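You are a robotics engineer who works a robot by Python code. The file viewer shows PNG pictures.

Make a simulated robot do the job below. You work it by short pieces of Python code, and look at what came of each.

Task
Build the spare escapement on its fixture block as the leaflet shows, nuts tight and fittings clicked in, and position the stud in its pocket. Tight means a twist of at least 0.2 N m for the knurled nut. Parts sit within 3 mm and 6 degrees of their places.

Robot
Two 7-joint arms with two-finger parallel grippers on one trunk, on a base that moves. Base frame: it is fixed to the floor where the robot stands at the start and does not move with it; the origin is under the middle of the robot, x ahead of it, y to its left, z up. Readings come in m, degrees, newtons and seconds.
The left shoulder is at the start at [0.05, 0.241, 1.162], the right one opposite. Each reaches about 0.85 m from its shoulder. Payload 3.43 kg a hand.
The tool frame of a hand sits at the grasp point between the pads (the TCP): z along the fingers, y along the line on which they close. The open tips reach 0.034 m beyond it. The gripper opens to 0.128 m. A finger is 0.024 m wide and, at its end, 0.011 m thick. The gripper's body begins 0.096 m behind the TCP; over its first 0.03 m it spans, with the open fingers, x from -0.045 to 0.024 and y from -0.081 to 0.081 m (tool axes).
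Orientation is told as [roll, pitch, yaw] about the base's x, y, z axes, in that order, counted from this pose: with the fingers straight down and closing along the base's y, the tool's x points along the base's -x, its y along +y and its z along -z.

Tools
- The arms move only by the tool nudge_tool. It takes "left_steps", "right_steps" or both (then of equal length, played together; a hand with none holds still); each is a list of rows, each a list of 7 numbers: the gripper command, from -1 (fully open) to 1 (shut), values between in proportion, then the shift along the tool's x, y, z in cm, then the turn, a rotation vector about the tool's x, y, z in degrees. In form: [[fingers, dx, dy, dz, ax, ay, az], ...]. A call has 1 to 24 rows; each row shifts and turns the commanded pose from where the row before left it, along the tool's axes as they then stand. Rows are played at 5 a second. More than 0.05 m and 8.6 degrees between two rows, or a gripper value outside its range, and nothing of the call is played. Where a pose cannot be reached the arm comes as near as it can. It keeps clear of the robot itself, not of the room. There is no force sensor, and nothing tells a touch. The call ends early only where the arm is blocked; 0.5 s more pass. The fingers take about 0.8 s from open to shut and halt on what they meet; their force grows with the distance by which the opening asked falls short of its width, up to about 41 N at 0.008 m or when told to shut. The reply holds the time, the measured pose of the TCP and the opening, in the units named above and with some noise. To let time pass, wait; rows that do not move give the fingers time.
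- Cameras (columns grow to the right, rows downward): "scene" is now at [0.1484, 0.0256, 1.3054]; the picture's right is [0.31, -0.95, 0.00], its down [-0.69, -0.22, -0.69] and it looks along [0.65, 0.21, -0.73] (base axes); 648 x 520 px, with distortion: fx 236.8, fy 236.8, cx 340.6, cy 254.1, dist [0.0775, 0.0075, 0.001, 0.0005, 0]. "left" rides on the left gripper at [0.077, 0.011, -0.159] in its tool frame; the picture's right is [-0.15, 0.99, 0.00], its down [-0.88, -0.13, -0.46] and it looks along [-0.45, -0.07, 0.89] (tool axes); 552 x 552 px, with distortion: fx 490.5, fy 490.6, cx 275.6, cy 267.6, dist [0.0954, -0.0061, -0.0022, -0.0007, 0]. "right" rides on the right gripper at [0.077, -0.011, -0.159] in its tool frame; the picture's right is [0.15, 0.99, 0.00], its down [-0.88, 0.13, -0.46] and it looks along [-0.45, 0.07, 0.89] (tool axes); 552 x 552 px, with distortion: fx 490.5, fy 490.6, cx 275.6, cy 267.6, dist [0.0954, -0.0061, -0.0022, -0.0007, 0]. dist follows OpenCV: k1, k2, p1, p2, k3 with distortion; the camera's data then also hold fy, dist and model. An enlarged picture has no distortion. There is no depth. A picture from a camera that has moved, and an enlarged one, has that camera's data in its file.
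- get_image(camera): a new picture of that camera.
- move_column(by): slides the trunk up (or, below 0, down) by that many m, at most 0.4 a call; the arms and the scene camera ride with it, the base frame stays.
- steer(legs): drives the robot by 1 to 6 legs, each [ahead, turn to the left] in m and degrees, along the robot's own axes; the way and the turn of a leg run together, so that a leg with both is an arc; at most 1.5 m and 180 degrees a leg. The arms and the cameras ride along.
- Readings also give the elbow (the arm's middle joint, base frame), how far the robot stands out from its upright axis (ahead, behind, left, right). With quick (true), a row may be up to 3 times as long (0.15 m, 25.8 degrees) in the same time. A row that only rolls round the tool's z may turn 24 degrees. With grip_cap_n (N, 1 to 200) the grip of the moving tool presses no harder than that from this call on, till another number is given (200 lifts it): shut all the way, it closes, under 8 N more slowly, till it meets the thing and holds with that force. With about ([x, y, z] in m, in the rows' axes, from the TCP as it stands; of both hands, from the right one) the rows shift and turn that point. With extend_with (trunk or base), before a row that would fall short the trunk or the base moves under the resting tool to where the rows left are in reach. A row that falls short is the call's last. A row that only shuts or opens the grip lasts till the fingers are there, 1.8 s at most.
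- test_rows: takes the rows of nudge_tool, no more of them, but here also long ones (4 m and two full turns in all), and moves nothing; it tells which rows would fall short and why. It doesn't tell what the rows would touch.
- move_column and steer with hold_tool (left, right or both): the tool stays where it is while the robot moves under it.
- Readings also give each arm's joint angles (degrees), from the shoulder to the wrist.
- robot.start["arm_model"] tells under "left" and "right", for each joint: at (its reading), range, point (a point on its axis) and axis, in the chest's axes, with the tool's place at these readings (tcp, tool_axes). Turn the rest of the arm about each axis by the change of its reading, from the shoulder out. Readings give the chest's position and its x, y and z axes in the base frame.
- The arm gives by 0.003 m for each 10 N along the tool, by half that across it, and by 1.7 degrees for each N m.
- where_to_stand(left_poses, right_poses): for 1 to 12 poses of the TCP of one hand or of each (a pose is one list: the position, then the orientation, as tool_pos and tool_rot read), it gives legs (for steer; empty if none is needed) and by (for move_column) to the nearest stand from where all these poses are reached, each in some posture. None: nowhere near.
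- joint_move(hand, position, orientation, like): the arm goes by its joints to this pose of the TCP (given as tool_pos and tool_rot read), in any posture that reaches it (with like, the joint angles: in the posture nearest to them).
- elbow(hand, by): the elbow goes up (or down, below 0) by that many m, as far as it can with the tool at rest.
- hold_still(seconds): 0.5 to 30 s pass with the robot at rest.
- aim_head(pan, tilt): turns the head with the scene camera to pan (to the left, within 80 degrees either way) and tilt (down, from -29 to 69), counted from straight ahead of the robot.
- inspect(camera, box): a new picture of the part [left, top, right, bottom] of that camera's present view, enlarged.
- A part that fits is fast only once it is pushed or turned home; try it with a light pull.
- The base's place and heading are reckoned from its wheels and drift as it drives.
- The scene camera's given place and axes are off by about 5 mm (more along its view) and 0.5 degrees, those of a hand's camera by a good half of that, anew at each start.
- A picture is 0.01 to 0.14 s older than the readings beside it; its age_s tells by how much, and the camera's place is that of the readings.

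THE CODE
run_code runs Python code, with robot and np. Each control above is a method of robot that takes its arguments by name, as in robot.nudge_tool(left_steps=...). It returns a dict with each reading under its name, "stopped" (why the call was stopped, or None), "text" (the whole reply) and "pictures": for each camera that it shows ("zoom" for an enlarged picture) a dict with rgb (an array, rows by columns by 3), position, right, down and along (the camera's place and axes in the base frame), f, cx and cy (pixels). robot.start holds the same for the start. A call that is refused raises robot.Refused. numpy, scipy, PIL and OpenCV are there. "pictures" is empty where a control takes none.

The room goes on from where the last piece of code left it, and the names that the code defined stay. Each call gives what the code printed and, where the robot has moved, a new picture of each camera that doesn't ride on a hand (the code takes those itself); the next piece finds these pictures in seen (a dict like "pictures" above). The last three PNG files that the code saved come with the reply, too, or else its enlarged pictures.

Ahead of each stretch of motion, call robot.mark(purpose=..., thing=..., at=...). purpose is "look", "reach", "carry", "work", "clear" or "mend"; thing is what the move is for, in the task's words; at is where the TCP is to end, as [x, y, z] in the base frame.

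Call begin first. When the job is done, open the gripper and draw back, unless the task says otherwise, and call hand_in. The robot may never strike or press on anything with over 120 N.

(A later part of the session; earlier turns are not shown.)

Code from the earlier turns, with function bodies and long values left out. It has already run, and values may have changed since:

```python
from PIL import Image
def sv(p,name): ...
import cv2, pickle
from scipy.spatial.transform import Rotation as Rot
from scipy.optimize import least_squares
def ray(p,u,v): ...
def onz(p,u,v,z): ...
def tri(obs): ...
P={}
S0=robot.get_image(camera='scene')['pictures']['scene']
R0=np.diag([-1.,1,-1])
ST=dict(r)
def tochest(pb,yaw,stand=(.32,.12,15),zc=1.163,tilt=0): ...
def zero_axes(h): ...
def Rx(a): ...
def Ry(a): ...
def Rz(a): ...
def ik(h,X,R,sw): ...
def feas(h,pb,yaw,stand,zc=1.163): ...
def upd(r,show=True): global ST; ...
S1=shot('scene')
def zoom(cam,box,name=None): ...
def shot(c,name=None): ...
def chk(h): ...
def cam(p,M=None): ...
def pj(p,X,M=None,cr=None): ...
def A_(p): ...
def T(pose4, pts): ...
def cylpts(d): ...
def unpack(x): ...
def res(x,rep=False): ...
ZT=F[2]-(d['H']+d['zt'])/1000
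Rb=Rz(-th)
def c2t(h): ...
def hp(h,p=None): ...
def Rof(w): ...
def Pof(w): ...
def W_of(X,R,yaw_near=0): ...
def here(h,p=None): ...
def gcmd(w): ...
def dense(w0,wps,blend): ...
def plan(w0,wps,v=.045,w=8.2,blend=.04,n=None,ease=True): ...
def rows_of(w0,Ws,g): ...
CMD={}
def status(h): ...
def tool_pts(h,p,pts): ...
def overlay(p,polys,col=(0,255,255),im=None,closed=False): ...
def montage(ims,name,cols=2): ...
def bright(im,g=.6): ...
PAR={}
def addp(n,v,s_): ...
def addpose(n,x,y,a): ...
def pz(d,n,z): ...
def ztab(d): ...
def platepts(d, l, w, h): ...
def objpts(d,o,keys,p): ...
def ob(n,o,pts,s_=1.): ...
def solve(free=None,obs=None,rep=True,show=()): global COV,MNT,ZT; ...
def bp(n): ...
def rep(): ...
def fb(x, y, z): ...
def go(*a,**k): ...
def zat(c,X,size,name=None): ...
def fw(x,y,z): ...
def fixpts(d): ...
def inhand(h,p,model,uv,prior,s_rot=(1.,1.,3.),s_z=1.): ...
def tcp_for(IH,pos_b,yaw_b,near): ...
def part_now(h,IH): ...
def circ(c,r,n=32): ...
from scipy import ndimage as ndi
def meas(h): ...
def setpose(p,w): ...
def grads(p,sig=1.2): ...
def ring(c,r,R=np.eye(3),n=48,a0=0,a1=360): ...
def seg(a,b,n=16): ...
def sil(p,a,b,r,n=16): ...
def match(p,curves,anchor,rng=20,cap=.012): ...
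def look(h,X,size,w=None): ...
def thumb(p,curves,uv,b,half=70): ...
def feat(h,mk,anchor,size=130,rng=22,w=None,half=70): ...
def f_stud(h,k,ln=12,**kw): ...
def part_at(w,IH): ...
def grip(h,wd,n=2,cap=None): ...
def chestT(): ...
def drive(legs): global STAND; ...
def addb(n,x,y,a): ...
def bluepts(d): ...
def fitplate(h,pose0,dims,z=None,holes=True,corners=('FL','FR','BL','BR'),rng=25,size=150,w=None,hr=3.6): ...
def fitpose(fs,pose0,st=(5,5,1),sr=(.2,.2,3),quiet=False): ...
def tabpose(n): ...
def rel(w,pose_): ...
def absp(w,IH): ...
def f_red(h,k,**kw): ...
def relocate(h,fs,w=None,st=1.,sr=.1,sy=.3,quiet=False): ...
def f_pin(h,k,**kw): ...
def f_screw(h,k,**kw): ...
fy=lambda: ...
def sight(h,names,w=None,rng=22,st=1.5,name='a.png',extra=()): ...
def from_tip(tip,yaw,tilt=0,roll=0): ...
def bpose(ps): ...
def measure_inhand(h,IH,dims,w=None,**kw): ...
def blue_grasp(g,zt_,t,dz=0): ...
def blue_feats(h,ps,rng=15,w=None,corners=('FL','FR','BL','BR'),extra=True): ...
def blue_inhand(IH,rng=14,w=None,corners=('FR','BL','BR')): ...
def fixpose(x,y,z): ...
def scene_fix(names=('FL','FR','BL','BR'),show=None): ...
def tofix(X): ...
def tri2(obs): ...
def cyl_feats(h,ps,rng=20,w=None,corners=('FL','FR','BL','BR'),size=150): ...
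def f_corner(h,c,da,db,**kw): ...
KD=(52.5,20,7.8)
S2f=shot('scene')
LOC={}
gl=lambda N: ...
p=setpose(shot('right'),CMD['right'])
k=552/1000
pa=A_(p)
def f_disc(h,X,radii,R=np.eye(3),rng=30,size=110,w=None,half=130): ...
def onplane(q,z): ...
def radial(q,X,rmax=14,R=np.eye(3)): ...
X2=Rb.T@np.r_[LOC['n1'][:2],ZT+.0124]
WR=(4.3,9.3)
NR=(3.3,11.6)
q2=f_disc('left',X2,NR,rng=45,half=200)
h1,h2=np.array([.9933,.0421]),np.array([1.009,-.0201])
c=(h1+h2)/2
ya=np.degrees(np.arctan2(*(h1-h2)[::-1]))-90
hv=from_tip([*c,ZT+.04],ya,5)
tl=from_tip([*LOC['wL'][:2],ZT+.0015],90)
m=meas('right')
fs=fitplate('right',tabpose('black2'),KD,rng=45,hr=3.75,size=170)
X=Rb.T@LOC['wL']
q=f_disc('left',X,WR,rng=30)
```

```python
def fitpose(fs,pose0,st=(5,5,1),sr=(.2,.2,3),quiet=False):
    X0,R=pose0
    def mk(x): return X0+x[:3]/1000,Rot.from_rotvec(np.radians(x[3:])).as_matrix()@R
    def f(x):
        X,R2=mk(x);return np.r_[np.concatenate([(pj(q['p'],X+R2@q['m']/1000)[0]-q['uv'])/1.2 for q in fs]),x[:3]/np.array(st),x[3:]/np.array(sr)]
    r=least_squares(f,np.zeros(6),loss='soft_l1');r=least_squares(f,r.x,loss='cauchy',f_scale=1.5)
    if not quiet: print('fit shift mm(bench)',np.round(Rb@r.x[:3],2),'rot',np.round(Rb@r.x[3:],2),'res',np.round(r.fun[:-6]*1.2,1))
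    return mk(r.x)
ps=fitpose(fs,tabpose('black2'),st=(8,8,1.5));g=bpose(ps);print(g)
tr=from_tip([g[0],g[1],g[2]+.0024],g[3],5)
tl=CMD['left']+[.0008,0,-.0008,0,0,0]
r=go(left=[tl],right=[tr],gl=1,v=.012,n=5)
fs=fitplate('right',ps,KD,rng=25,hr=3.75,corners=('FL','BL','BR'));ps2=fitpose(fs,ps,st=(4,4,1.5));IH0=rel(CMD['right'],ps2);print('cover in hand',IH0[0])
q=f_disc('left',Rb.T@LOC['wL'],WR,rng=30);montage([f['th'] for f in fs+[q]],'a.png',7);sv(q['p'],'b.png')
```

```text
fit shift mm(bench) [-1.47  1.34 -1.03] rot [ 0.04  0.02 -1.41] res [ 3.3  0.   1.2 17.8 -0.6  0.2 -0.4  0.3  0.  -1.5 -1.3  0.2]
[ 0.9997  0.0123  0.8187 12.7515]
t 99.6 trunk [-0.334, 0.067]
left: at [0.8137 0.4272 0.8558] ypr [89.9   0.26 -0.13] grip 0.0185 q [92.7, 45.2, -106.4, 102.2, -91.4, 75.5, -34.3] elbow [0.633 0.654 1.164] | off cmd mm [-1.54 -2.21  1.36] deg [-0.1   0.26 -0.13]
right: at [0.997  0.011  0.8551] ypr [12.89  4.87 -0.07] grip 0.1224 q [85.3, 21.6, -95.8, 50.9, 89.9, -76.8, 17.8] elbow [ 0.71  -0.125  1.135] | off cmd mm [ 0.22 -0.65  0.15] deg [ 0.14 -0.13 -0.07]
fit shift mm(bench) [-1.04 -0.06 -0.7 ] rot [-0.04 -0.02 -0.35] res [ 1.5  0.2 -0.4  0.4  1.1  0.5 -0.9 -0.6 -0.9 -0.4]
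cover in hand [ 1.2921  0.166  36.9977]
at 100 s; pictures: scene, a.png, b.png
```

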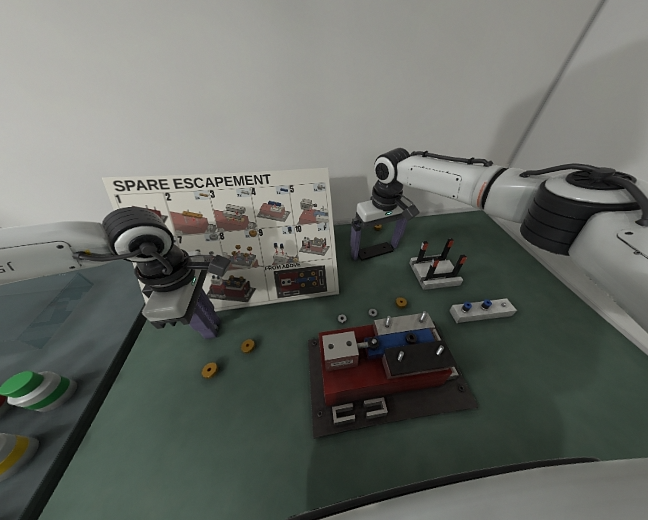

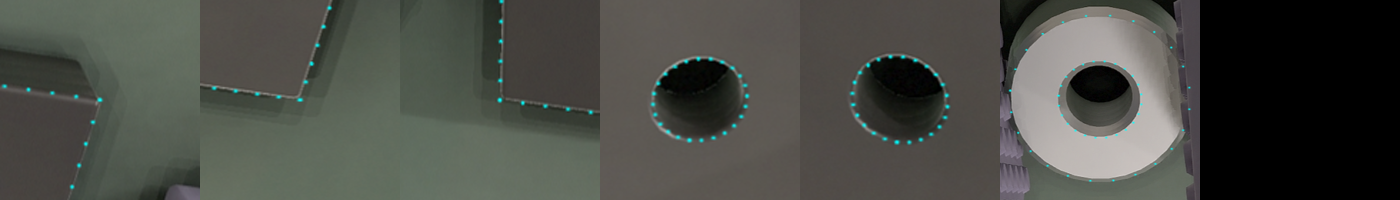

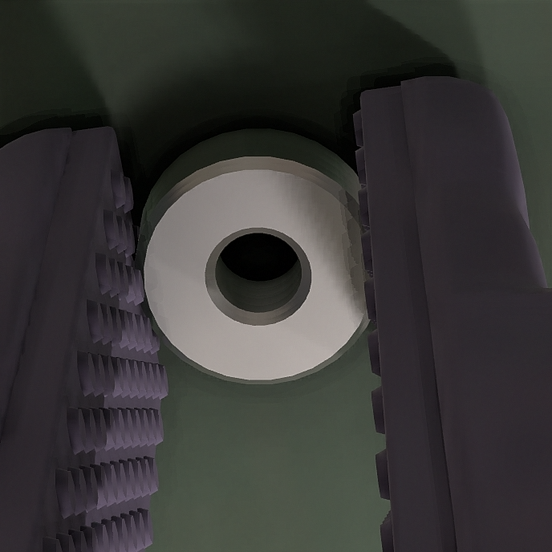

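```python
grip('right',None,2)
IH,f1=measure_inhand('right',IH0,KD,hr=3.75,rng=16,corners=('FL','BL','BR'))
def ring_inhand(h,zt_top,radii,guess=(0,0),tilt=0,w=None,rng=30,R=None,half=150):
    """top centre of a held ring in the tool frame; zt_top: its tool z"""
    w=CMD[h] if w is None else w;Rt=Rof(w);X=Pof(w)+Rt@np.array([*guess,zt_top])/1000;R=np.eye(3) if R is None else R
    q=f_disc(h,X,radii,R,rng,120,w,half);o,d=ray(A_(q['p']),*q['uv']);n=R[:,2];Y=o+d*((X-o)@n)/(d@n)
    return 1000*Rt.T@(Y-Pof(w)),q
TW,q=ring_inhand('left',36-7,WR);print('washer top in left hand',TW)
w0=CMD['right'].copy();wl0=CMD['left'].copy()
tg=tcp_for(IH,fb(31,0,64),fy(),0)
Rr=[[w0[0]-.015,w0[1],.97,w0[3],5,0],[.78,.03,1.02,2,5,0],np.r_[tg[:2],1.012,tg[3:]],tg]
L=[[wl0[0]-.01,wl0[1],.95,100,3,0],[.71,.34,1.0,165,32,0]]
go(left=L,right=Rr,dry=True,v=.04)
robot.mark(purpose='carry',thing='second black cover (right hand) and a washer (left hand)',at=list(Pof(tg)))
r=go(left=L,right=Rr,v=.04)
IH2,f1=measure_inhand('right',IH,KD,hr=3.75,rng=14,corners=('FL','BL','BR'))
w=sight('right',['studFL','studFR','screwBR'],rng=45,st=3,extra=f1);print(part_at(w,IH2))
z=shot('right','b.png');p=setpose(shot('left'),CMD['left']);P['l16']=p;Image.fromarray(bright(p['rgb'],.7)).resize((1000,1000),Image.BICUBIC).save('c.png')
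```

```text
right opening 0.1047 t 100.8
fit shift mm(bench) [ 0.18  0.34 -0.21] rot [-0.    0.02  0.05] res [ 0.2  0.   0.2  0.5 -0.2  0.8 -0.7 -0.4  0.4 -0.8]
in hand [ 1.07  0.45 37.23] [-0.    0.02 -0.05]
washer top in left hand [-0.423  -0.6837 29.    ]
13 rows every row is in reach
t 103.9 trunk [-0.334, 0.067]
left: at [0.7106 0.3395 0.9988] ypr [164.96  31.93   0.01] grip 0.0185 q [105.7, 25.4, -104.4, 93.5, -52.0, 102.8, 50.2] elbow [0.683 0.565 1.237] | off cmd mm [ 0.62 -0.54 -1.23] deg [-0.04 -0.07  0.01]
right: at [0.709  0.0432 0.9905] ypr [0.37 4.91 0.14] grip 0.1047 q [104.9, 49.1, -92.3, 130.9, 98.5, -89.7, 82.2] elbow [ 0.633 -0.253  1.218] | off cmd mm [-0.83  0.87  1.28] deg [-0.1  -0.11  0.14]
fit shift mm(bench) [-0.07 -0.09 -0.26] rot [-0.01  0.03 -0.11] res [ 0.2 -1.1  0.   1.5 -0.1  0.3 -0.5  0.2  0.4 -0.4]
in hand [ 1.16  0.36 37.49] [0.02 0.03 0.1 ]
relocate [-0.46 -0.43 -0.36 -0.06 -0.01  0.1 ] res px [ 0.   0.6 -0.4 -5.1  0.7  0. ]
(array([30.46, -0.46, 63.38]), array([-0.15,  0.04,  0.08]))
at 104 s; pictures: scene, a.png, b.png, c.png
```

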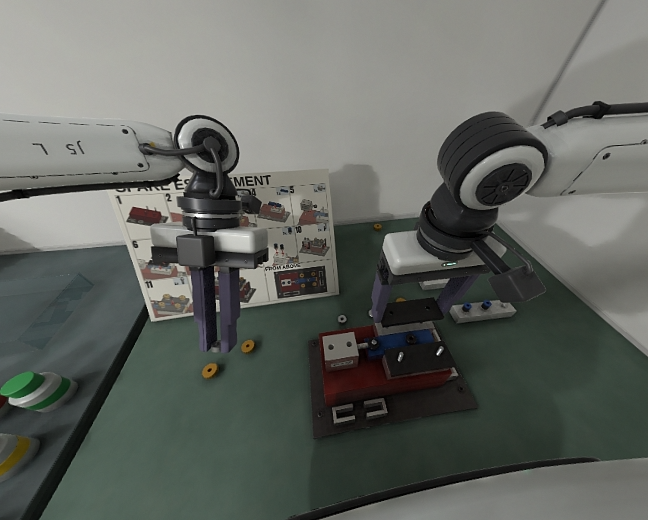

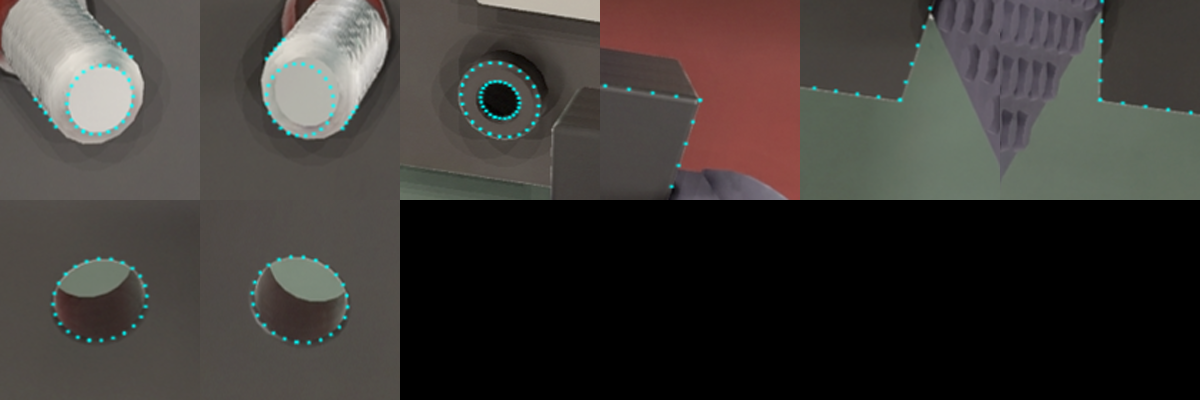

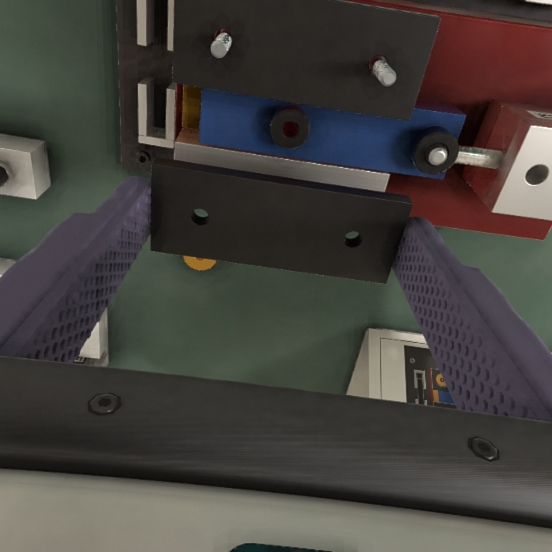

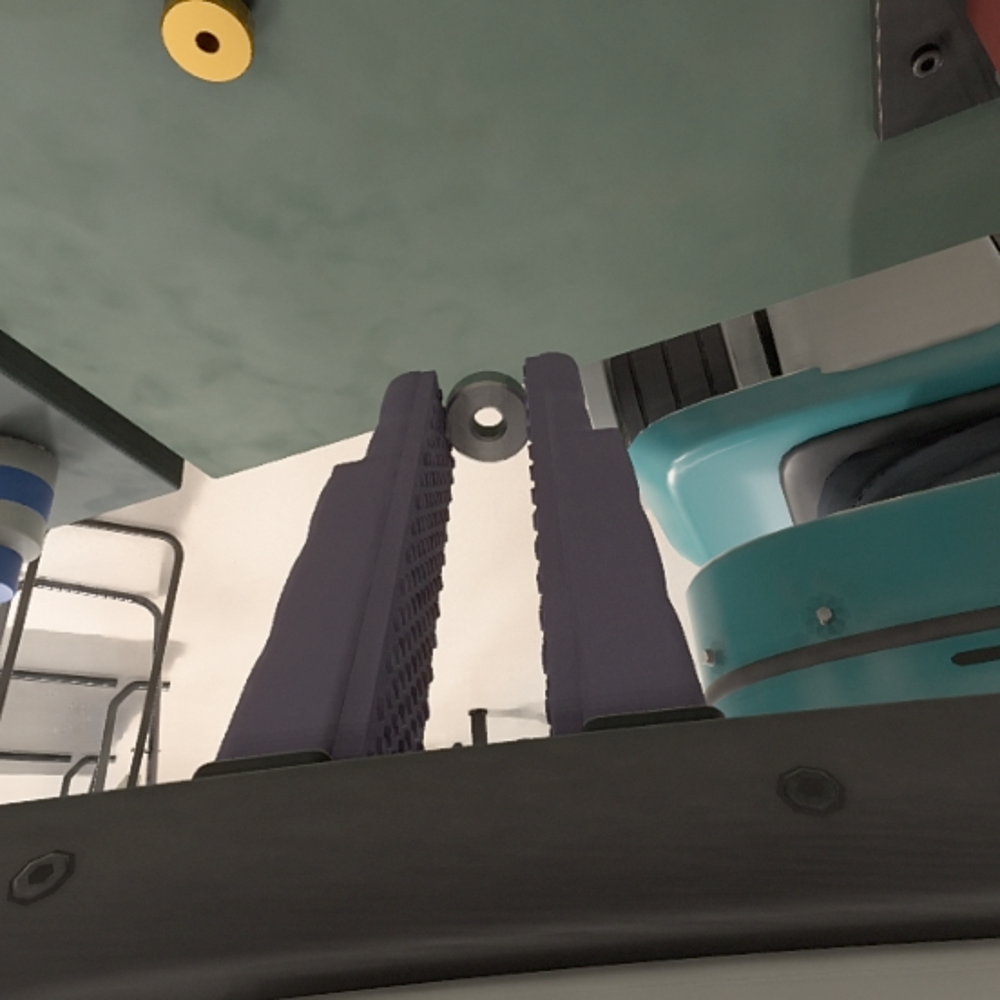

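```python
pa=A_(P['l16']);k=.552;cb=Rb@np.array(ST['chest position']);print('chest',cb)
for n,uv in dict(hiprimL=(580,372),hipblackL=(607,365),hipblackR=(725,340),hipcoverL=(628,450),hipcoverFL=(680,405),hipcoverF=(900,360),covertopL=(675,470),coverbackL=(700,560),waistL=(783,470),waistF=(950,402),chestL=(687,600),chestbotF=(900,497),chestbotL=(740,548)).items():
    o,d=ray(pa,uv[0]*k,uv[1]*k);o=Rb@o;d=Rb@d
    print(n,[np.round((o+d*(cb[0]+x-o[0])/d[0]-[cb[0],cb[1],0]),3).tolist() for x in (0,.05,.1,.14)])
print('edge',Rb@onz(pa,600*k,362*k,ZT),Rb@onz(pa,990*k,238*k,ZT))
CMD['right']=CMD['right']+.75*(w-CMD['right']);IH=IH2
a=tcp_for(IH,fb(31,0,59.5),fy(),0);b=tcp_for(IH,fb(31,0,52.5),fy(),0)
r=go(right=[a,b],v=.003,blend=.001)
IH2,f1=measure_inhand('right',IH,KD,hr=3.75,rng=10,corners=('FL','BL','BR'))
w=sight('right',['studFL','studFR','screwBR'],extra=f1);print(part_at(w,IH2))
```

```text
chest [0.3618 0.2055 1.1642]
hiprimL [[0.0, 0.19, 0.705], [0.05, 0.179, 0.745], [0.1, 0.168, 0.784], [0.14, 0.159, 0.816]]
hipblackL [[-0.0, 0.17, 0.706], [0.05, 0.161, 0.746], [0.1, 0.152, 0.785], [0.14, 0.145, 0.817]]
hipblackR [[0.0, 0.091, 0.716], [0.05, 0.091, 0.755], [0.1, 0.09, 0.793], [0.14, 0.089, 0.824]]
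hipcoverL [[0.0, 0.166, 0.778], [0.05, 0.158, 0.81], [0.1, 0.149, 0.842], [0.14, 0.143, 0.868]]
hipcoverFL [[0.0, 0.128, 0.756], [0.05, 0.124, 0.79], [0.1, 0.119, 0.824], [0.14, 0.115, 0.852]]
hipcoverF [[-0.0, 0.0, 0.769], [0.05, 0.009, 0.802], [0.1, 0.018, 0.835], [0.14, 0.025, 0.862]]
covertopL [[-0.0, 0.14, 0.802], [0.05, 0.134, 0.831], [0.1, 0.128, 0.861], [0.14, 0.124, 0.885]]
coverbackL [[0.0, 0.137, 0.865], [0.05, 0.131, 0.888], [0.1, 0.126, 0.911], [0.14, 0.121, 0.93]]
waistL [[0.0, 0.079, 0.821], [0.05, 0.079, 0.849], [0.1, 0.08, 0.876], [0.14, 0.08, 0.898]]
waistF [[-0.0, -0.015, 0.805], [0.05, -0.005, 0.835], [0.1, 0.005, 0.864], [0.14, 0.014, 0.887]]
chestL [[0.0, 0.149, 0.888], [0.05, 0.142, 0.909], [0.1, 0.135, 0.929], [0.14, 0.13, 0.946]]
chestbotF [[0.0, 0.025, 0.855], [0.05, 0.031, 0.88], [0.1, 0.037, 0.904], [0.14, 0.042, 0.923]]
chestbotL [[0.0, 0.113, 0.864], [0.05, 0.11, 0.887], [0.1, 0.107, 0.91], [0.14, 0.105, 0.929]]
edge [0.509  0.3526 0.8197] [0.5081 0.184  0.8197]
t 105.2 trunk [-0.334, 0.067]
right: at [0.7107 0.0421 0.9793] ypr [0.45 4.93 0.05] grip 0.1047 q [103.4, 49.0, -93.4, 131.2, 96.3, -88.7, 82.5] elbow [ 0.633 -0.255  1.214] | off cmd mm [ 0.76 -0.3   1.33] deg [-0.13 -0.12  0.03]
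fit shift mm(bench) [-0.04 -0.02 -0.07] rot [-0.01  0.02  0.02] res [ 0.1 -1.8 -0.   0.6  0.1  0.1 -0.3  0.7  0.2 -0.3]
in hand [ 1.21  0.35 37.56] [ 0.01  0.02 -0.02]
relocate [ 0.2  -0.47 -1.14 -0.21 -0.01  0.1 ] res px [-0.1  0.7 -0.2 -4.9  0.6 -0.1]
(array([31.14, -0.43, 51.29]), array([-0.18,  0.03,  0.09]))
at 105 s; pictures: scene, a.png
```

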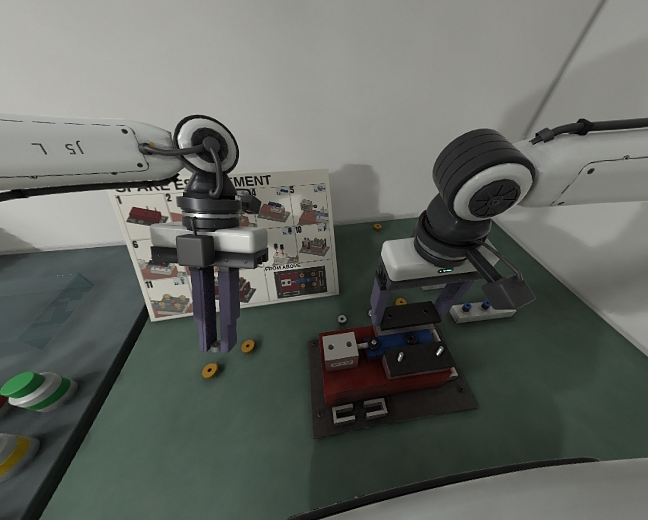

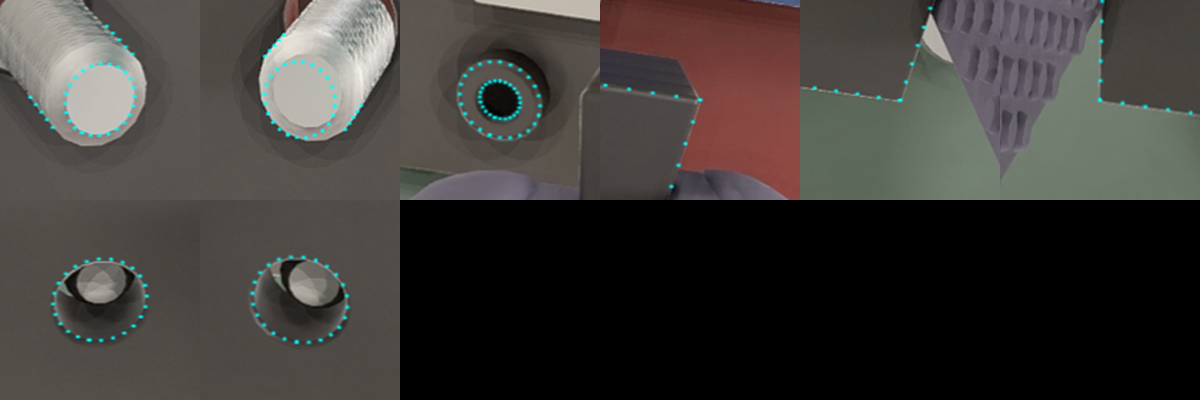

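```python
CMD['right']=CMD['right']+.75*(w-CMD['right']);IH=IH2
r=go(right=[tcp_for(IH,fb(31.2,0,24.8),fy(),0)],v=.006)
IH2,f1=measure_inhand('right',IH,KD,holes=False,rng=10,corners=('FL','BL','BR'))
w=sight('right',['studBL','studBR','studFL','studFR'],extra=f1);print(part_at(w,IH2))
z=zat('scene',fw(0,30,30),150,'b.png')
```

```text
t 106.9 trunk [-0.334, 0.067]
right: at [0.7096 0.0423 0.9513] ypr [0.96 5.01 0.01] grip 0.1047 q [100.1, 49.1, -95.6, 132.0, 91.4, -86.5, 82.8] elbow [ 0.64  -0.253  1.2  ] | off cmd mm [-0.55 -0.1   0.97] deg [ 0.41 -0.06 -0.02]
fit shift mm(bench) [0.05 0.08 0.05] rot [-0.02  0.02 -0.1 ] res [-0.3 -0.8  0.1  1.9  0.3 -0.2]
in hand [ 1.16  0.42 37.51] [0.03 0.02 0.1 ]
relocate [-0.35 -0.75  0.95  0.42 -0.04  0.02] res px [ 0.6 -0.2 -0.1 -1.3  0.5  0.4 -1.1  0.6]
(array([30.87, -0.64, 25.79]), array([ 0.32,  0.06, -0.01]))
at 107 s; pictures: scene, a.png, b.png
```

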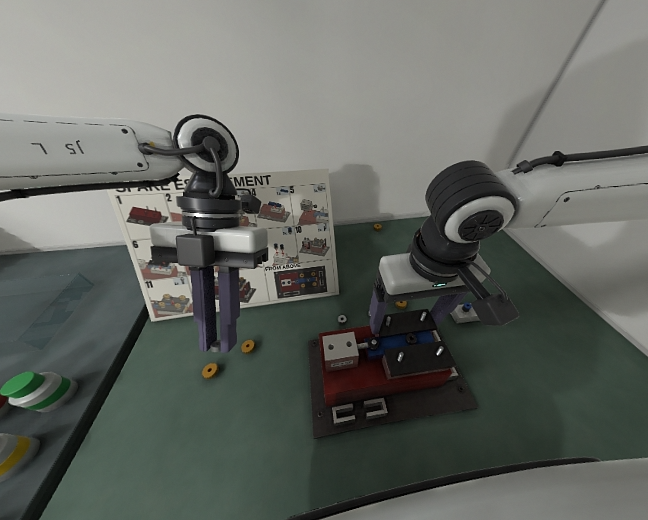

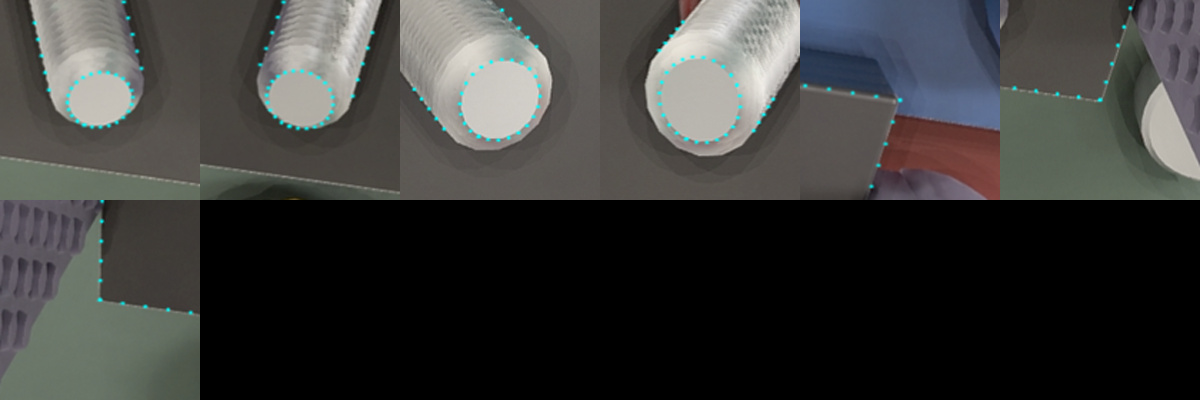

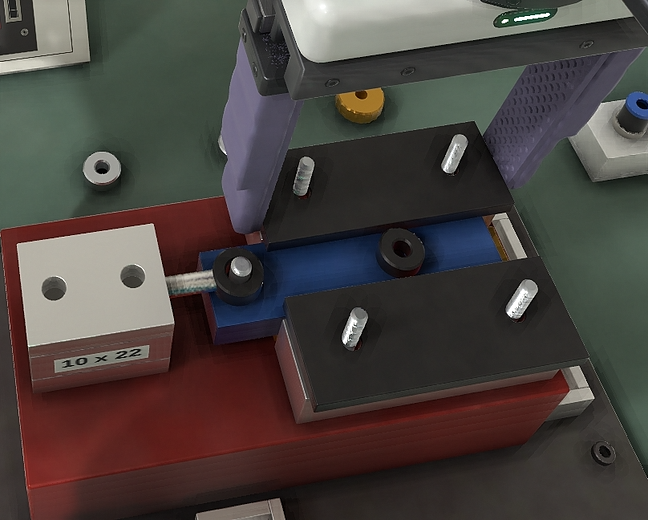

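```python
def hitbox(o,X,lo,hi):
    d=X-o;d=np.where(np.abs(d)<1e-9,1e-9,d);t1,t2=(np.array(lo)-o)/d,(np.array(hi)-o)/d
    a,b=np.minimum(t1,t2).max(),np.maximum(t1,t2).min();return a<b and b>0 and a<.985
HELD={'left':[((-11,-11,27),(11,11,38))],'right':[]}
FBOX=[((-51.4,-57,-61),(51.4,157,-.1)),((-51,-52.5,0),(51,52.5,33.3)),((-20,96.5,0),(20,151,44.5))]
def visible(h,X,w,m=4):
    p=setpose(shot(h),w);u,v=pj(p,X)[0];o,_=cam(p)
    if not(18<u<534 and 18<v<534): return False
    R=Rof(w);T_=lambda Y:1000*R.T@(Y-Pof(w));g=ST[h+'_grip_width']*500
    bx=[((-14,g,-96),(14,g+18,5)),((-14,-g-18,-96),(14,-g,5)),((-12.5,g,0),(12.5,g+11,34)),((-12.5,-g-11,0),(12.5,-g,34)),((-45,-90,-170),(24,90,-97))]+HELD[h]
    if any(hitbox(T_(o),T_(X),np.array(a)-m,np.array(b)+m) for a,b in bx): return False
    return not any(hitbox(tofix(o),tofix(X),np.array(a)-[3,3,0],np.array(b)+[3,3,0]) for a,b in FBOX)
FEAT={}
for k in ('FL','FR','BL','BR'):
    FEAT['stud'+k]=(lambda k=k:fw(*fixpts(PAR)['top'+k]),lambda h,k=k,**kw:f_stud(h,k,ln=8,**kw))
    FEAT['screw'+k]=(lambda k=k:fw(*fixpts(PAR)['screw'+k]),lambda h,k=k,**kw:f_screw(h,k,**kw))
def autosight(h,w=None,rng=42,st=2.,skip=(),name='a.png',extra=()):
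    w=CMD[h] if w is None else w
    ks=[k for k in FEAT if k not in skip and visible(h,FEAT[k][0](),w)]
    fs=[FEAT[k][1](h,rng=rng,w=w) for k in ks];w1=relocate(h,fs,w,st=st,quiet=True)
    fs=[FEAT[k][1](h,rng=7,w=w1) for k in ks];print(ks);w2=relocate(h,fs,w,st=st)
    if name: montage([q['th'] for q in list(fs)+list(extra)],name,6)
    return w2
w0=CMD['right'].copy()
robot.mark(purpose='clear',thing='second black cover',at=list(Pof([w0[0],w0[1],1.0])))
grip('right',.122,1)
hv=from_tip([*LOC['w3'][:2],ZT+.035],0)
robot.mark(purpose='reach',thing='washer',at=list(Pof(hv)))
r=go(right=[[w0[0],w0[1],1.005,0,4,0],[hv[0],hv[1],1.0,0,0,0],hv],gr=lambda N:np.r_[[gcmd(.122)]*3,[gcmd(.036)]*(N-3)],v=.03,blend=.03)
m=meas('right');CMD['right']=CMD['right']+.6*(m-CMD['right'])
X=Rb.T@np.r_[LOC['w3'][:2],ZT+.007];q=f_disc('right',X,WR,rng=45);LOC['w3']=onplane(q,X[2]);print(LOC['w3'],radial(q,X))
montage([q['th']],'a.png',1);z=shot('right','b.png')
```

```text
right opening 0.1221 t 107.4
t 109.9 trunk [-0.334, 0.067]
right: at [0.7948 0.073  0.892 ] ypr [ 0.34  0.11 -0.12] grip 0.0357 q [92.8, 36.8, -99.6, 106.7, 89.9, -81.9, 70.5] elbow [ 0.678 -0.203  1.172] | off cmd mm [-0.34  1.76  3.31] deg [ 0.34  0.11 -0.12]
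[0.7931 0.0723 0.8267] [(np.float64(3.5), 0.077), (np.float64(4.3), 0.058), (np.float64(9.2), 0.083), (np.float64(9.8), 0.057), (np.float64(10.2), 0.024)]
at 110 s; pictures: scene, a.png, b.png
```

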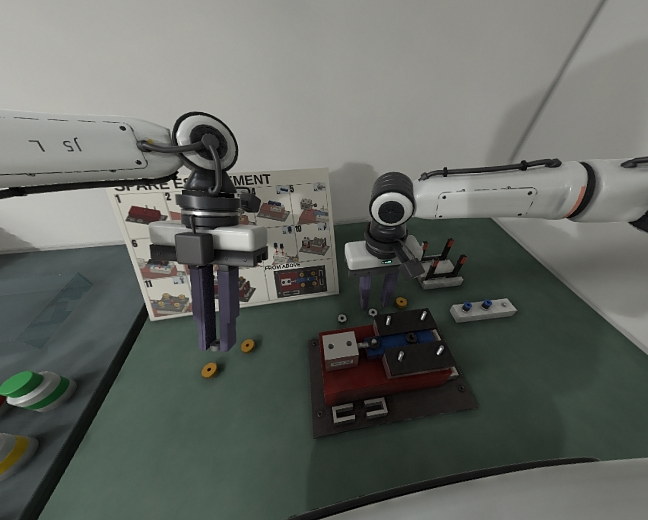

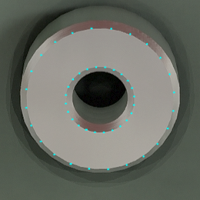

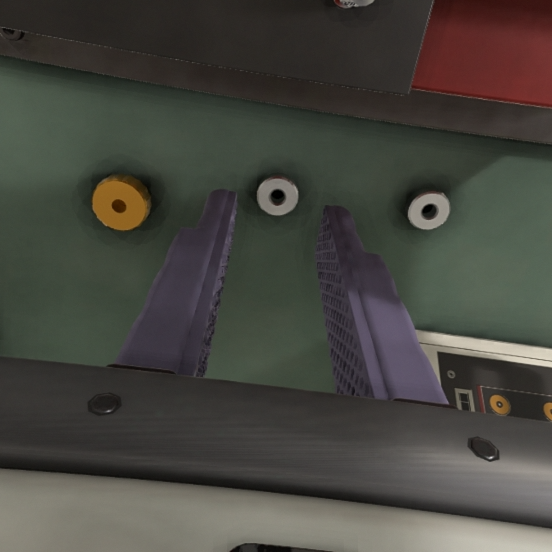

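```python
def circfit(q,X,radii,R=np.eye(3),win=.35,fitz=True,a0=0,a1=360):
    """subpixel centre (3D) of concentric circles of known radius"""
    p=q['p'];g=grads(p);o,d=ray(A_(p),*q['uv']);n=R[:,2];X=o+d*((X-o)@n)/(d@n);A=np.radians(np.linspace(a0,a1,90,endpoint=False));E=[]
    for r_ in radii:
        for a in A:
            u=R@[np.cos(a),np.sin(a),0];rs=r_+np.linspace(-win,win,29);uv=pj(p,X+rs[:,None]*u/1000);t=pj(p,X+r_*(R@[np.cos(a+.01),np.sin(a+.01),0])/1000)[0]-uv[14];t/=np.linalg.norm(t)
            v=np.sqrt(sum((ndi.map_coordinates(g[0,c],[uv[:,1],uv[:,0]],order=1)*-t[1]+ndi.map_coordinates(g[1,c],[uv[:,1],uv[:,0]],order=1)*t[0])**2 for c in range(3)))
            j=v.argmax()
            if 0<j<28 and v[j]>.012: E.append((r_,*u,*uv[j],-t[1],t[0]))
    E=np.array(E)
    def f(x):
        e=pj(p,X+x/1000+E[:,:1]*E[:,1:4]/1000)-E[:,4:6];return np.r_[(e*E[:,6:]).sum(1)/.5,(x@n)/(3 if fitz else .01)]
    r=least_squares(f,np.zeros(3),loss='cauchy');return X+r.x/1000,len(E),np.median(np.abs(r.fun))*.5
WR=(4.3,9.2)
print([ (Rb@a,b,c) for a,b,c in [circfit(q,X,WR)]])
r=go(right=[from_tip([*LOC['w3'][:2],ZT+.001],0)],v=.012)
q=f_disc('right',X,WR,rng=30);Y,n_,e_=circfit(q,X,WR);print('before grip',1000*Rof(CMD['right']).T@(Y-Pof(CMD['right'])),n_,e_)
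grip('right',None,2)
def ring_inhand(h,t0,radii,w=None,rng=30,R=None,half=150,Rin=None):
    w=CMD[h] if w is None else w;Rt=Rof(w);X=Pof(w)+Rt@np.array(t0,float)/1000;R=Rt@(R0 if Rin is None else Rin)
    q=f_disc(h,X,radii,R,rng,120,w,half);Y,n_,e_=circfit(q,X,radii,R);t=1000*Rt.T@(Y-Pof(w));print(h,'ring top in hand',np.round(t,2),n_,round(e_,2));return t,q
TR,q=ring_inhand('right',[0,0,28],WR);TW,q2=ring_inhand('left',TW,WR);montage([q['th'],q2['th']],'a.png')
```

```text
[(array([0.7935, 0.0724, 0.8256]), 159, np.float64(0.15659247238809693))]
t 111.2 trunk [-0.334, 0.067]
right: at [0.7923 0.0708 0.8539] ypr [ 0.28  0.04 -0.25] grip 0.0357 q [89.4, 36.3, -102.6, 106.1, 85.8, -77.9, 71.1] elbow [ 0.681 -0.201  1.157] | off cmd mm [-0.89 -1.56 -0.8 ] deg [ 0.28  0.04 -0.25]
before grip [-1.4185  0.3761 27.2182] 175 0.1708738896735013
right opening 0.0188 t 112.2
right ring top in hand [-1.4   0.39 27.16] 162 0.16
left ring top in hand [-0.92 -0.83 30.35] 137 0.17
at 112 s; pictures: scene, a.png
```

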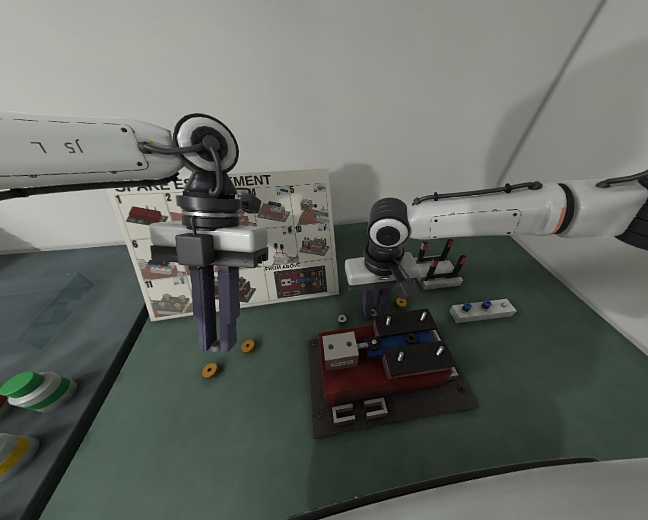

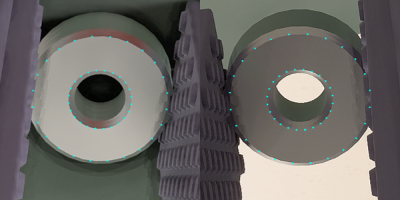

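```python
HELD['right']=[((-12,-11,26),(11,11,36))]
IH=(TR+[0,0,7],R0);w0=CMD['right'].copy()
SP={'FL':(-31,32.5),'FR':(-31,-32.5),'BL':(31,32.5),'BR':(31,-32.5)}
def tcp_ring(IH,xy,z,yaw,tilt=0):
    w=np.r_[0,0,0,yaw,tilt,0.];w[:3]=fb(*xy,z)-Rb@Rof(w)@IH[0]/1000;return w
tg=tcp_ring(IH,SP['FR'],62,0)
wp=[[w0[0],w0[1],1.01,0,0,0],np.r_[tg[:2],1.01,tg[3:]],tg]
go(right=wp,dry=True,v=.03)
robot.mark(purpose='carry',thing='washer',at=list(Pof(tg)))
r=go(right=wp,v=.03,blend=.025)
TR,q=ring_inhand('right',TR,WR,rng=15);IH=(TR+[0,0,7],R0)
w=autosight('right',extra=[q]);print(part_at(w,IH))
```

```text
12 rows every row is in reach
t 115.3 trunk [-0.334, 0.067]
right: at [0.6473 0.0104 0.9845] ypr [-0.19  0.02 -0.21] grip 0.0188 q [105.3, 57.9, -91.7, 140.6, 104.0, -91.1, 83.9] elbow [ 0.597 -0.284  1.21 ] | off cmd mm [-1.44  0.67  0.29] deg [-0.19  0.02 -0.21]
right ring top in hand [-1.45  0.41 27.26] 133 0.18
['studFL', 'screwFR']
relocate [ 0.23 -0.01 -1.64  0.03  0.01  0.01] res px [-0.1 -0.1  0.1  0.1]
(array([-30.71, -32.49,  60.26]), array([-0.14, -0.01,  0.01]))
at 115 s; pictures: scene, a.png
```

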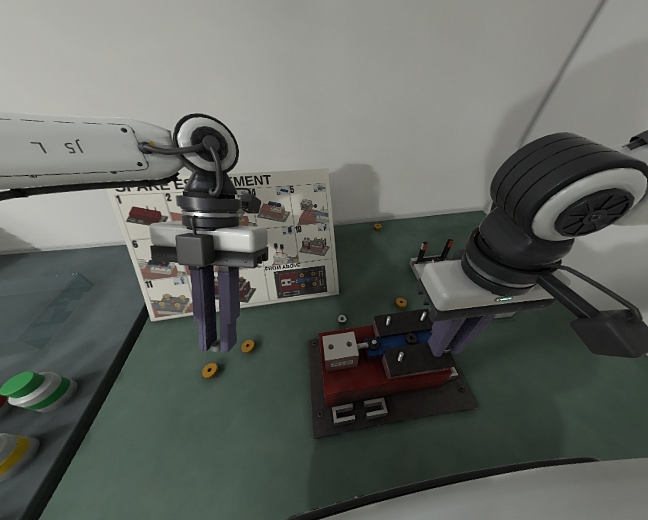

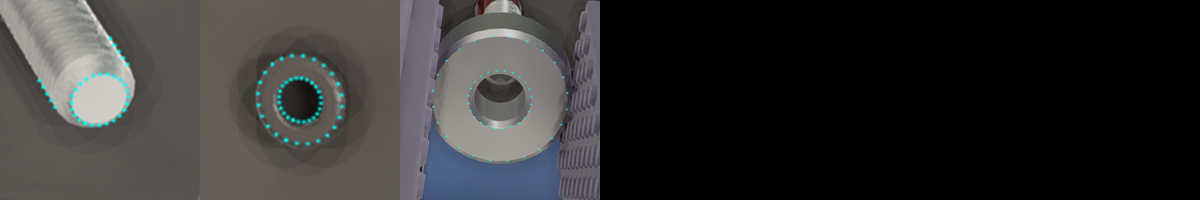

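```python
def blend_cmd(h,w,k=.75):
    CMD[h]=CMD[h]+k*(w-CMD[h])
def thread_ring(h,IH,xy,yaw,radii,z1=51.5,zend=33.0,tilt=0):
    go(**{h:[tcp_ring(IH,xy,59,yaw,tilt),tcp_ring(IH,xy,z1,yaw,tilt)]},v=.003,blend=.001)
    t,q=ring_inhand(h,IH[0]-[0,0,7],radii,rng=15);J=(t+[0,0,7],R0)
    w=autosight(h,rng=25,extra=[q]);pos=part_at(w,J)[0];print('after start',pos)
    if pos[2]>z1+2.2 or abs(t[2]+7-IH[0][2])>1.2: print('HELD UP');return False
    blend_cmd(h,w,.6)
    go(**{h:[tcp_ring(J,xy,zend,yaw,tilt)]},v=.006)
    w=autosight(h,rng=25,name='b.png');print('end',part_at(w,J)[0]);return True
blend_cmd('right',w)
ok=thread_ring('right',IH,SP['FR'],0,WR)
z=look('right',fw(*SP['FR'],42),150);sv(z,'c.png')
```

```text
t 116.6 trunk [-0.334, 0.067]
right: at [0.6483 0.0094 0.9752] ypr [-0.22  0.12  0.03] grip 0.0188 q [104.0, 58.5, -92.5, 141.1, 102.0, -90.3, 83.7] elbow [ 0.596 -0.286  1.202] | off cmd mm [-0.33 -0.36  1.35] deg [-0.22  0.12  0.03]
right ring top in hand [-1.45  0.41 27.26] 139 0.2
['studFL', 'screwFR']
relocate [ 0.82 -0.33 -0.61 -0.    0.    0.  ] res px [-0.1 -0.   0.   0. ]
after start [-30.18 -32.83  50.89]
t 117.8 trunk [-0.334, 0.067]
right: at [0.6478 0.0097 0.958 ] ypr [-0.16  0.15 -0.04] grip 0.0188 q [101.5, 58.5, -94.2, 141.7, 98.1, -88.8, 84.1] elbow [ 0.597 -0.286  1.198] | off cmd mm [-0.86  0.01  2.68] deg [-0.16  0.15 -0.04]
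['studFL', 'studFR', 'screwFR']
relocate [ 0.07 -0.65  1.27  0.07  0.11  0.2 ] res px [ 0.7  0.4 -1.2 -1.3  0.3  0.8]
end [-30.87 -33.03  34.28]
at 118 s; pictures: scene, a.png, b.png, c.png
```

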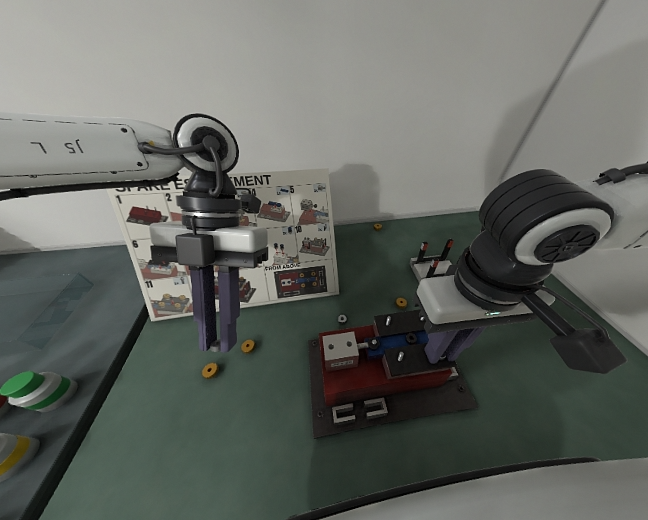

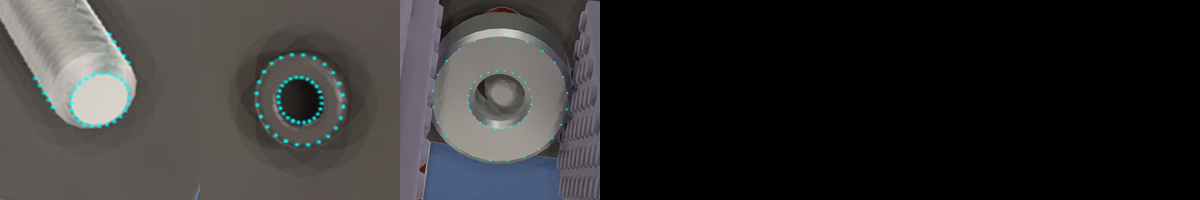

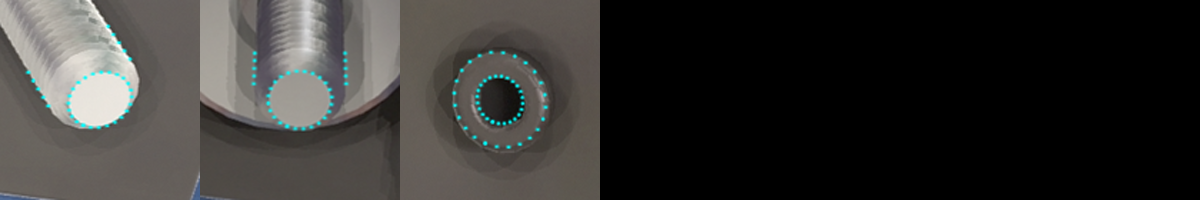

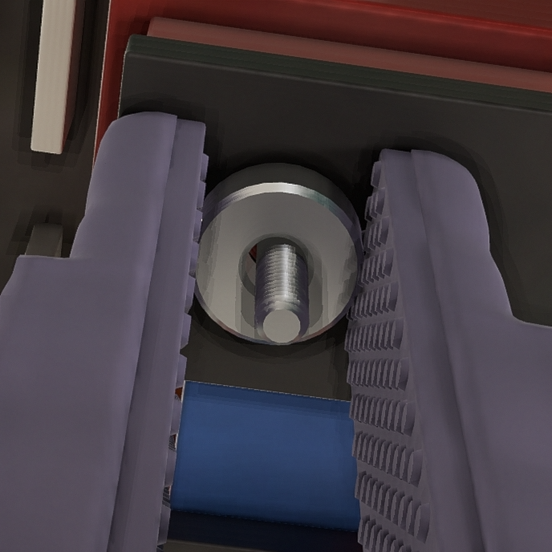

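```python
def gripper_pts(wd):
    pts=[];g=wd/2
    def box(lo,hi,n=5):
        ax=[np.linspace(a,b,n) for a,b in zip(lo,hi)];return np.array(np.meshgrid(*ax)).reshape(3,-1).T
    for s_ in (-1,1):
        pts+=[box((-12,s_*g,4),(12,s_*(g+11),34)),box((-14,s_*g,-96),(14,s_*(g+18),4),9)]
    pts+=[box((-25,-74,-165),(25,74,-96),7),box((-47,-18,-140),(-24,18,-96)),box((55,-35,-190),(100,15,-145)),box((-42,-42,-236),(42,42,-165))]
    return np.concatenate(pts)/1000
def clearance(w,wd=.028,wall=1.16):
    X=(gripper_pts(wd*1000)@Rof(w).T+Pof(w))@Rb.T;x,y,z=X.T
    dwall=(wall-x).min();dtab=(z-ZT).min()
    s_=np.clip((x-.868)*.5+(z-ZT)*.866,0,.31);db=np.sqrt((x-.868-.5*s_)**2+(z-ZT-.866*s_)**2+np.maximum(.134-y,0)**2).min()-.004
    dg=np.sqrt(np.maximum(x-1.043,0)**2+np.maximum(np.abs(y-.229)-.003,0)**2+np.maximum(z-1.08,0)**2).min()
    return np.round([dwall,dtab,db,dg],3)
def w4pose(az,t,c=LOC['w4'],back=0,up=0):
    u=np.array([np.cos(np.radians(az)),np.sin(np.radians(az)),0]);tt=np.radians(t)
    corner=np.r_[c[:2],ZT+.001]+u*.004
    return from_tip(corner+u*(.012*np.cos(tt)-back)+[0,0,.012*np.sin(tt)+up],az-180,-t)
for t in (50,55,60,65):
    print(t,[(az,clearance(w4pose(az,t)).tolist()) for az in (88,84,80,76)])
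for phi in (35,45,55,65,75):
    cx=.508-.025-(.085*np.cos(np.radians(phi))+.185*np.sin(np.radians(phi)))
    w=w4pose(82,60);M=Rz(-np.radians(phi));X=M@(w[:3]-[cx,.2,1.163]);R=M@Rb@Rof(w)
    D=np.linalg.norm(X-R[:,2]*.236-[.05,-.2412,0])
    print(phi,round(cx,3),round(D,3),[(sw,np.round(q).tolist(),np.round(M.T@E+[cx,.2,1.163],2).tolist()) for sw in (0,) for q,E in ik('right',X,R,sw)])
```

```text
50 [(88, [-0.009, 0.001, 0.045, 0.0]), (84, [-0.004, 0.001, 0.035, 0.0]), (80, [0.002, 0.001, 0.026, 0.0]), (76, [0.008, 0.001, 0.016, 0.0])]
55 [(88, [-0.009, 0.001, 0.05, 0.003]), (84, [-0.003, 0.001, 0.043, 0.0]), (80, [0.004, 0.001, 0.032, 0.0]), (76, [0.01, 0.001, 0.021, 0.0])]
60 [(88, [-0.008, 0.001, 0.055, 0.012]), (84, [-0.002, 0.001, 0.047, 0.006]), (80, [0.005, 0.001, 0.04, 0.0]), (76, [0.012, 0.001, 0.031, 0.0])]
65 [(88, [-0.008, 0.001, 0.061, 0.02]), (84, [-0.001, 0.001, 0.052, 0.014]), (80, [0.007, 0.001, 0.044, 0.008]), (76, [0.014, 0.001, 0.035, 0.002])]
35 0.307 0.614 []
45 0.292 0.602 [(0, [58.0, 53.0, -68.0, 28.0, 151.0, -60.0, 85.0], [0.79, 0.02, 1.06]), (0, [58.0, 53.0, -68.0, 28.0, -29.0, 60.0, -95.0], [0.79, 0.02, 1.06])]
55 0.283 0.592 [(0, [35.0, 67.0, -44.0, 37.0, 149.0, -59.0, 85.0], [0.79, 0.01, 1.06]), (0, [35.0, 67.0, -44.0, 37.0, -31.0, 59.0, -95.0], [0.79, 0.01, 1.06])]
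65 0.279 0.585 [(0, [-9.0, 71.0, 2.0, 41.0, 148.0, -61.0, 85.0], [0.79, 0.02, 1.06]), (0, [-9.0, 71.0, 2.0, 41.0, -32.0, 61.0, -95.0], [0.79, 0.02, 1.06])]
75 0.282 0.583 [(0, [-43.0, 64.0, 39.0, 43.0, 147.0, -64.0, 83.0], [0.78, 0.04, 1.06]), (0, [-43.0, 64.0, 39.0, 43.0, -33.0, 64.0, -97.0], [0.78, 0.04, 1.06]), (0, [137.0, 116.0, -141.0, 43.0, 147.0, -64.0, 83.0], [0.78, 0.04, 1.06]), (0, [137.0, 116.0, -141.0, 43.0, -33.0, 64.0, -97.0], [0.78, 0.04, 1.06])]
at 118 s; pictures: none, as the robot has not moved
```

```python
S0['cam']='scene'
def crop(p,b,s_=4): return cv2.resize(np.uint8(np.clip((p['rgb'][b[1]:b[3],b[0]:b[2]].astype(float)-90)*2.2,0,255)),None,fx=s_,fy=s_,interpolation=cv2.INTER_CUBIC)
montage([crop(S0,(300,100,400,190)),crop(S1,(310,130,410,220)),crop(S2f,(320,150,420,240)),crop(S0,(440,80,540,170)),crop(S1,(445,100,545,190)),crop(S2f,(470,120,570,210))],'a.png',3)
def cornerline(p,v0,v1,uf):
    g=ndi.gaussian_filter(p['rgb'].astype(float).mean(2),1.0);pts=[]
    for v in range(v0,v1,3):
        u0=int(round(uf(v)));s_=g[v,u0-7:u0+8];j=s_.argmin()
        if 0<j<14: pts.append((u0-7+j+.5*(s_[j-1]-s_[j+1])/(s_[j-1]-2*s_[j]+s_[j+1]),v))
    az=[];
    for u,v in pts:
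        o,d=ray(A_(p),u,v);d=Rb@d;az.append(np.arctan2(d[1],d[0]))
    return (Rb@o)[:2],np.median(az),np.degrees(np.std(az))
Ls=[cornerline(S0,30,110,lambda v:510-(v-15)*.325),cornerline(S1,10,170,lambda v:548-v*.45),cornerline(S2f,10,130,lambda v:603-v*.57)]
print(Ls)
A=np.array([[np.sin(a),-np.cos(a)] for o,a,_ in Ls]);b=np.array([np.sin(a)*o[0]-np.cos(a)*o[1] for o,a,_ in Ls]);c=np.linalg.lstsq(A,b,rcond=None)[0];print(c,A@c-b)
```

```text
[(array([ 0.1449, -0.0149]), np.float64(-0.4043330376652538), np.float64(0.015721676098387965)), (array([0.3475, 0.1893]), np.float64(-0.6600122340042175), np.float64(0.04809777911501584)), (array([0.5086, 0.1928]), np.float64(-0.7681454434907532), np.float64(0.02194727541147686))]
[ 1.1836 -0.4594] [ 0.     -0.0002  0.0001]
at 118 s; pictures: a.png
```

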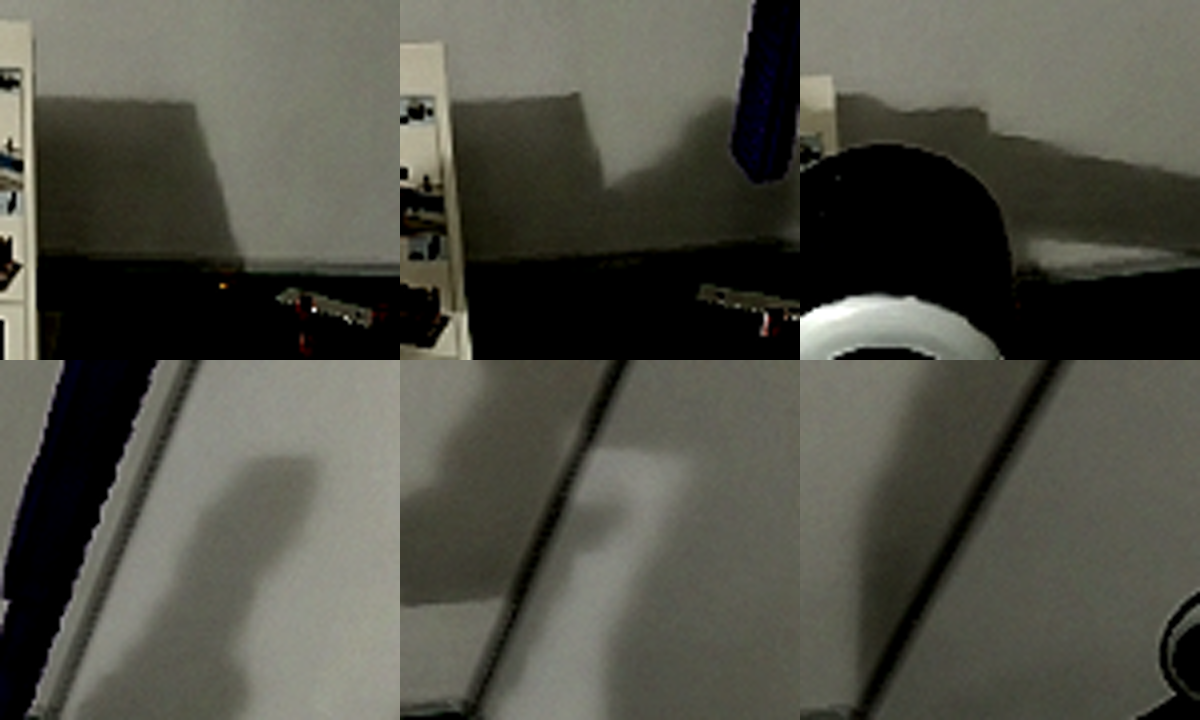

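```python
X,e=tri([(A_(S0),348.1,125.1),(A_(S1),354.9,152.6),(A_(S2f),366.1,176.6)]);print(Rb@X,e)
for t in (55,60,65):
    print(t,[(az,clearance(w4pose(az,t),wall=1.178).tolist()) for az in (90,88,86,84)])
```

```text
[1.1739 0.0087 0.9769] [np.float64(1.0), np.float64(2.7), np.float64(2.6)]
55 [(90, [0.006, 0.001, 0.054, 0.005]), (88, [0.009, 0.001, 0.05, 0.003]), (86, [0.012, 0.001, 0.047, 0.0]), (84, [0.015, 0.001, 0.043, 0.0])]
60 [(90, [0.006, 0.001, 0.059, 0.014]), (88, [0.01, 0.001, 0.055, 0.012]), (86, [0.013, 0.001, 0.051, 0.009]), (84, [0.016, 0.001, 0.047, 0.006])]
65 [(90, [0.006, 0.001, 0.066, 0.022]), (88, [0.01, 0.001, 0.061, 0.02]), (86, [0.014, 0.001, 0.057, 0.017]), (84, [0.017, 0.001, 0.052, 0.014])]
at 118 s; pictures: none, as the robot has not moved
```

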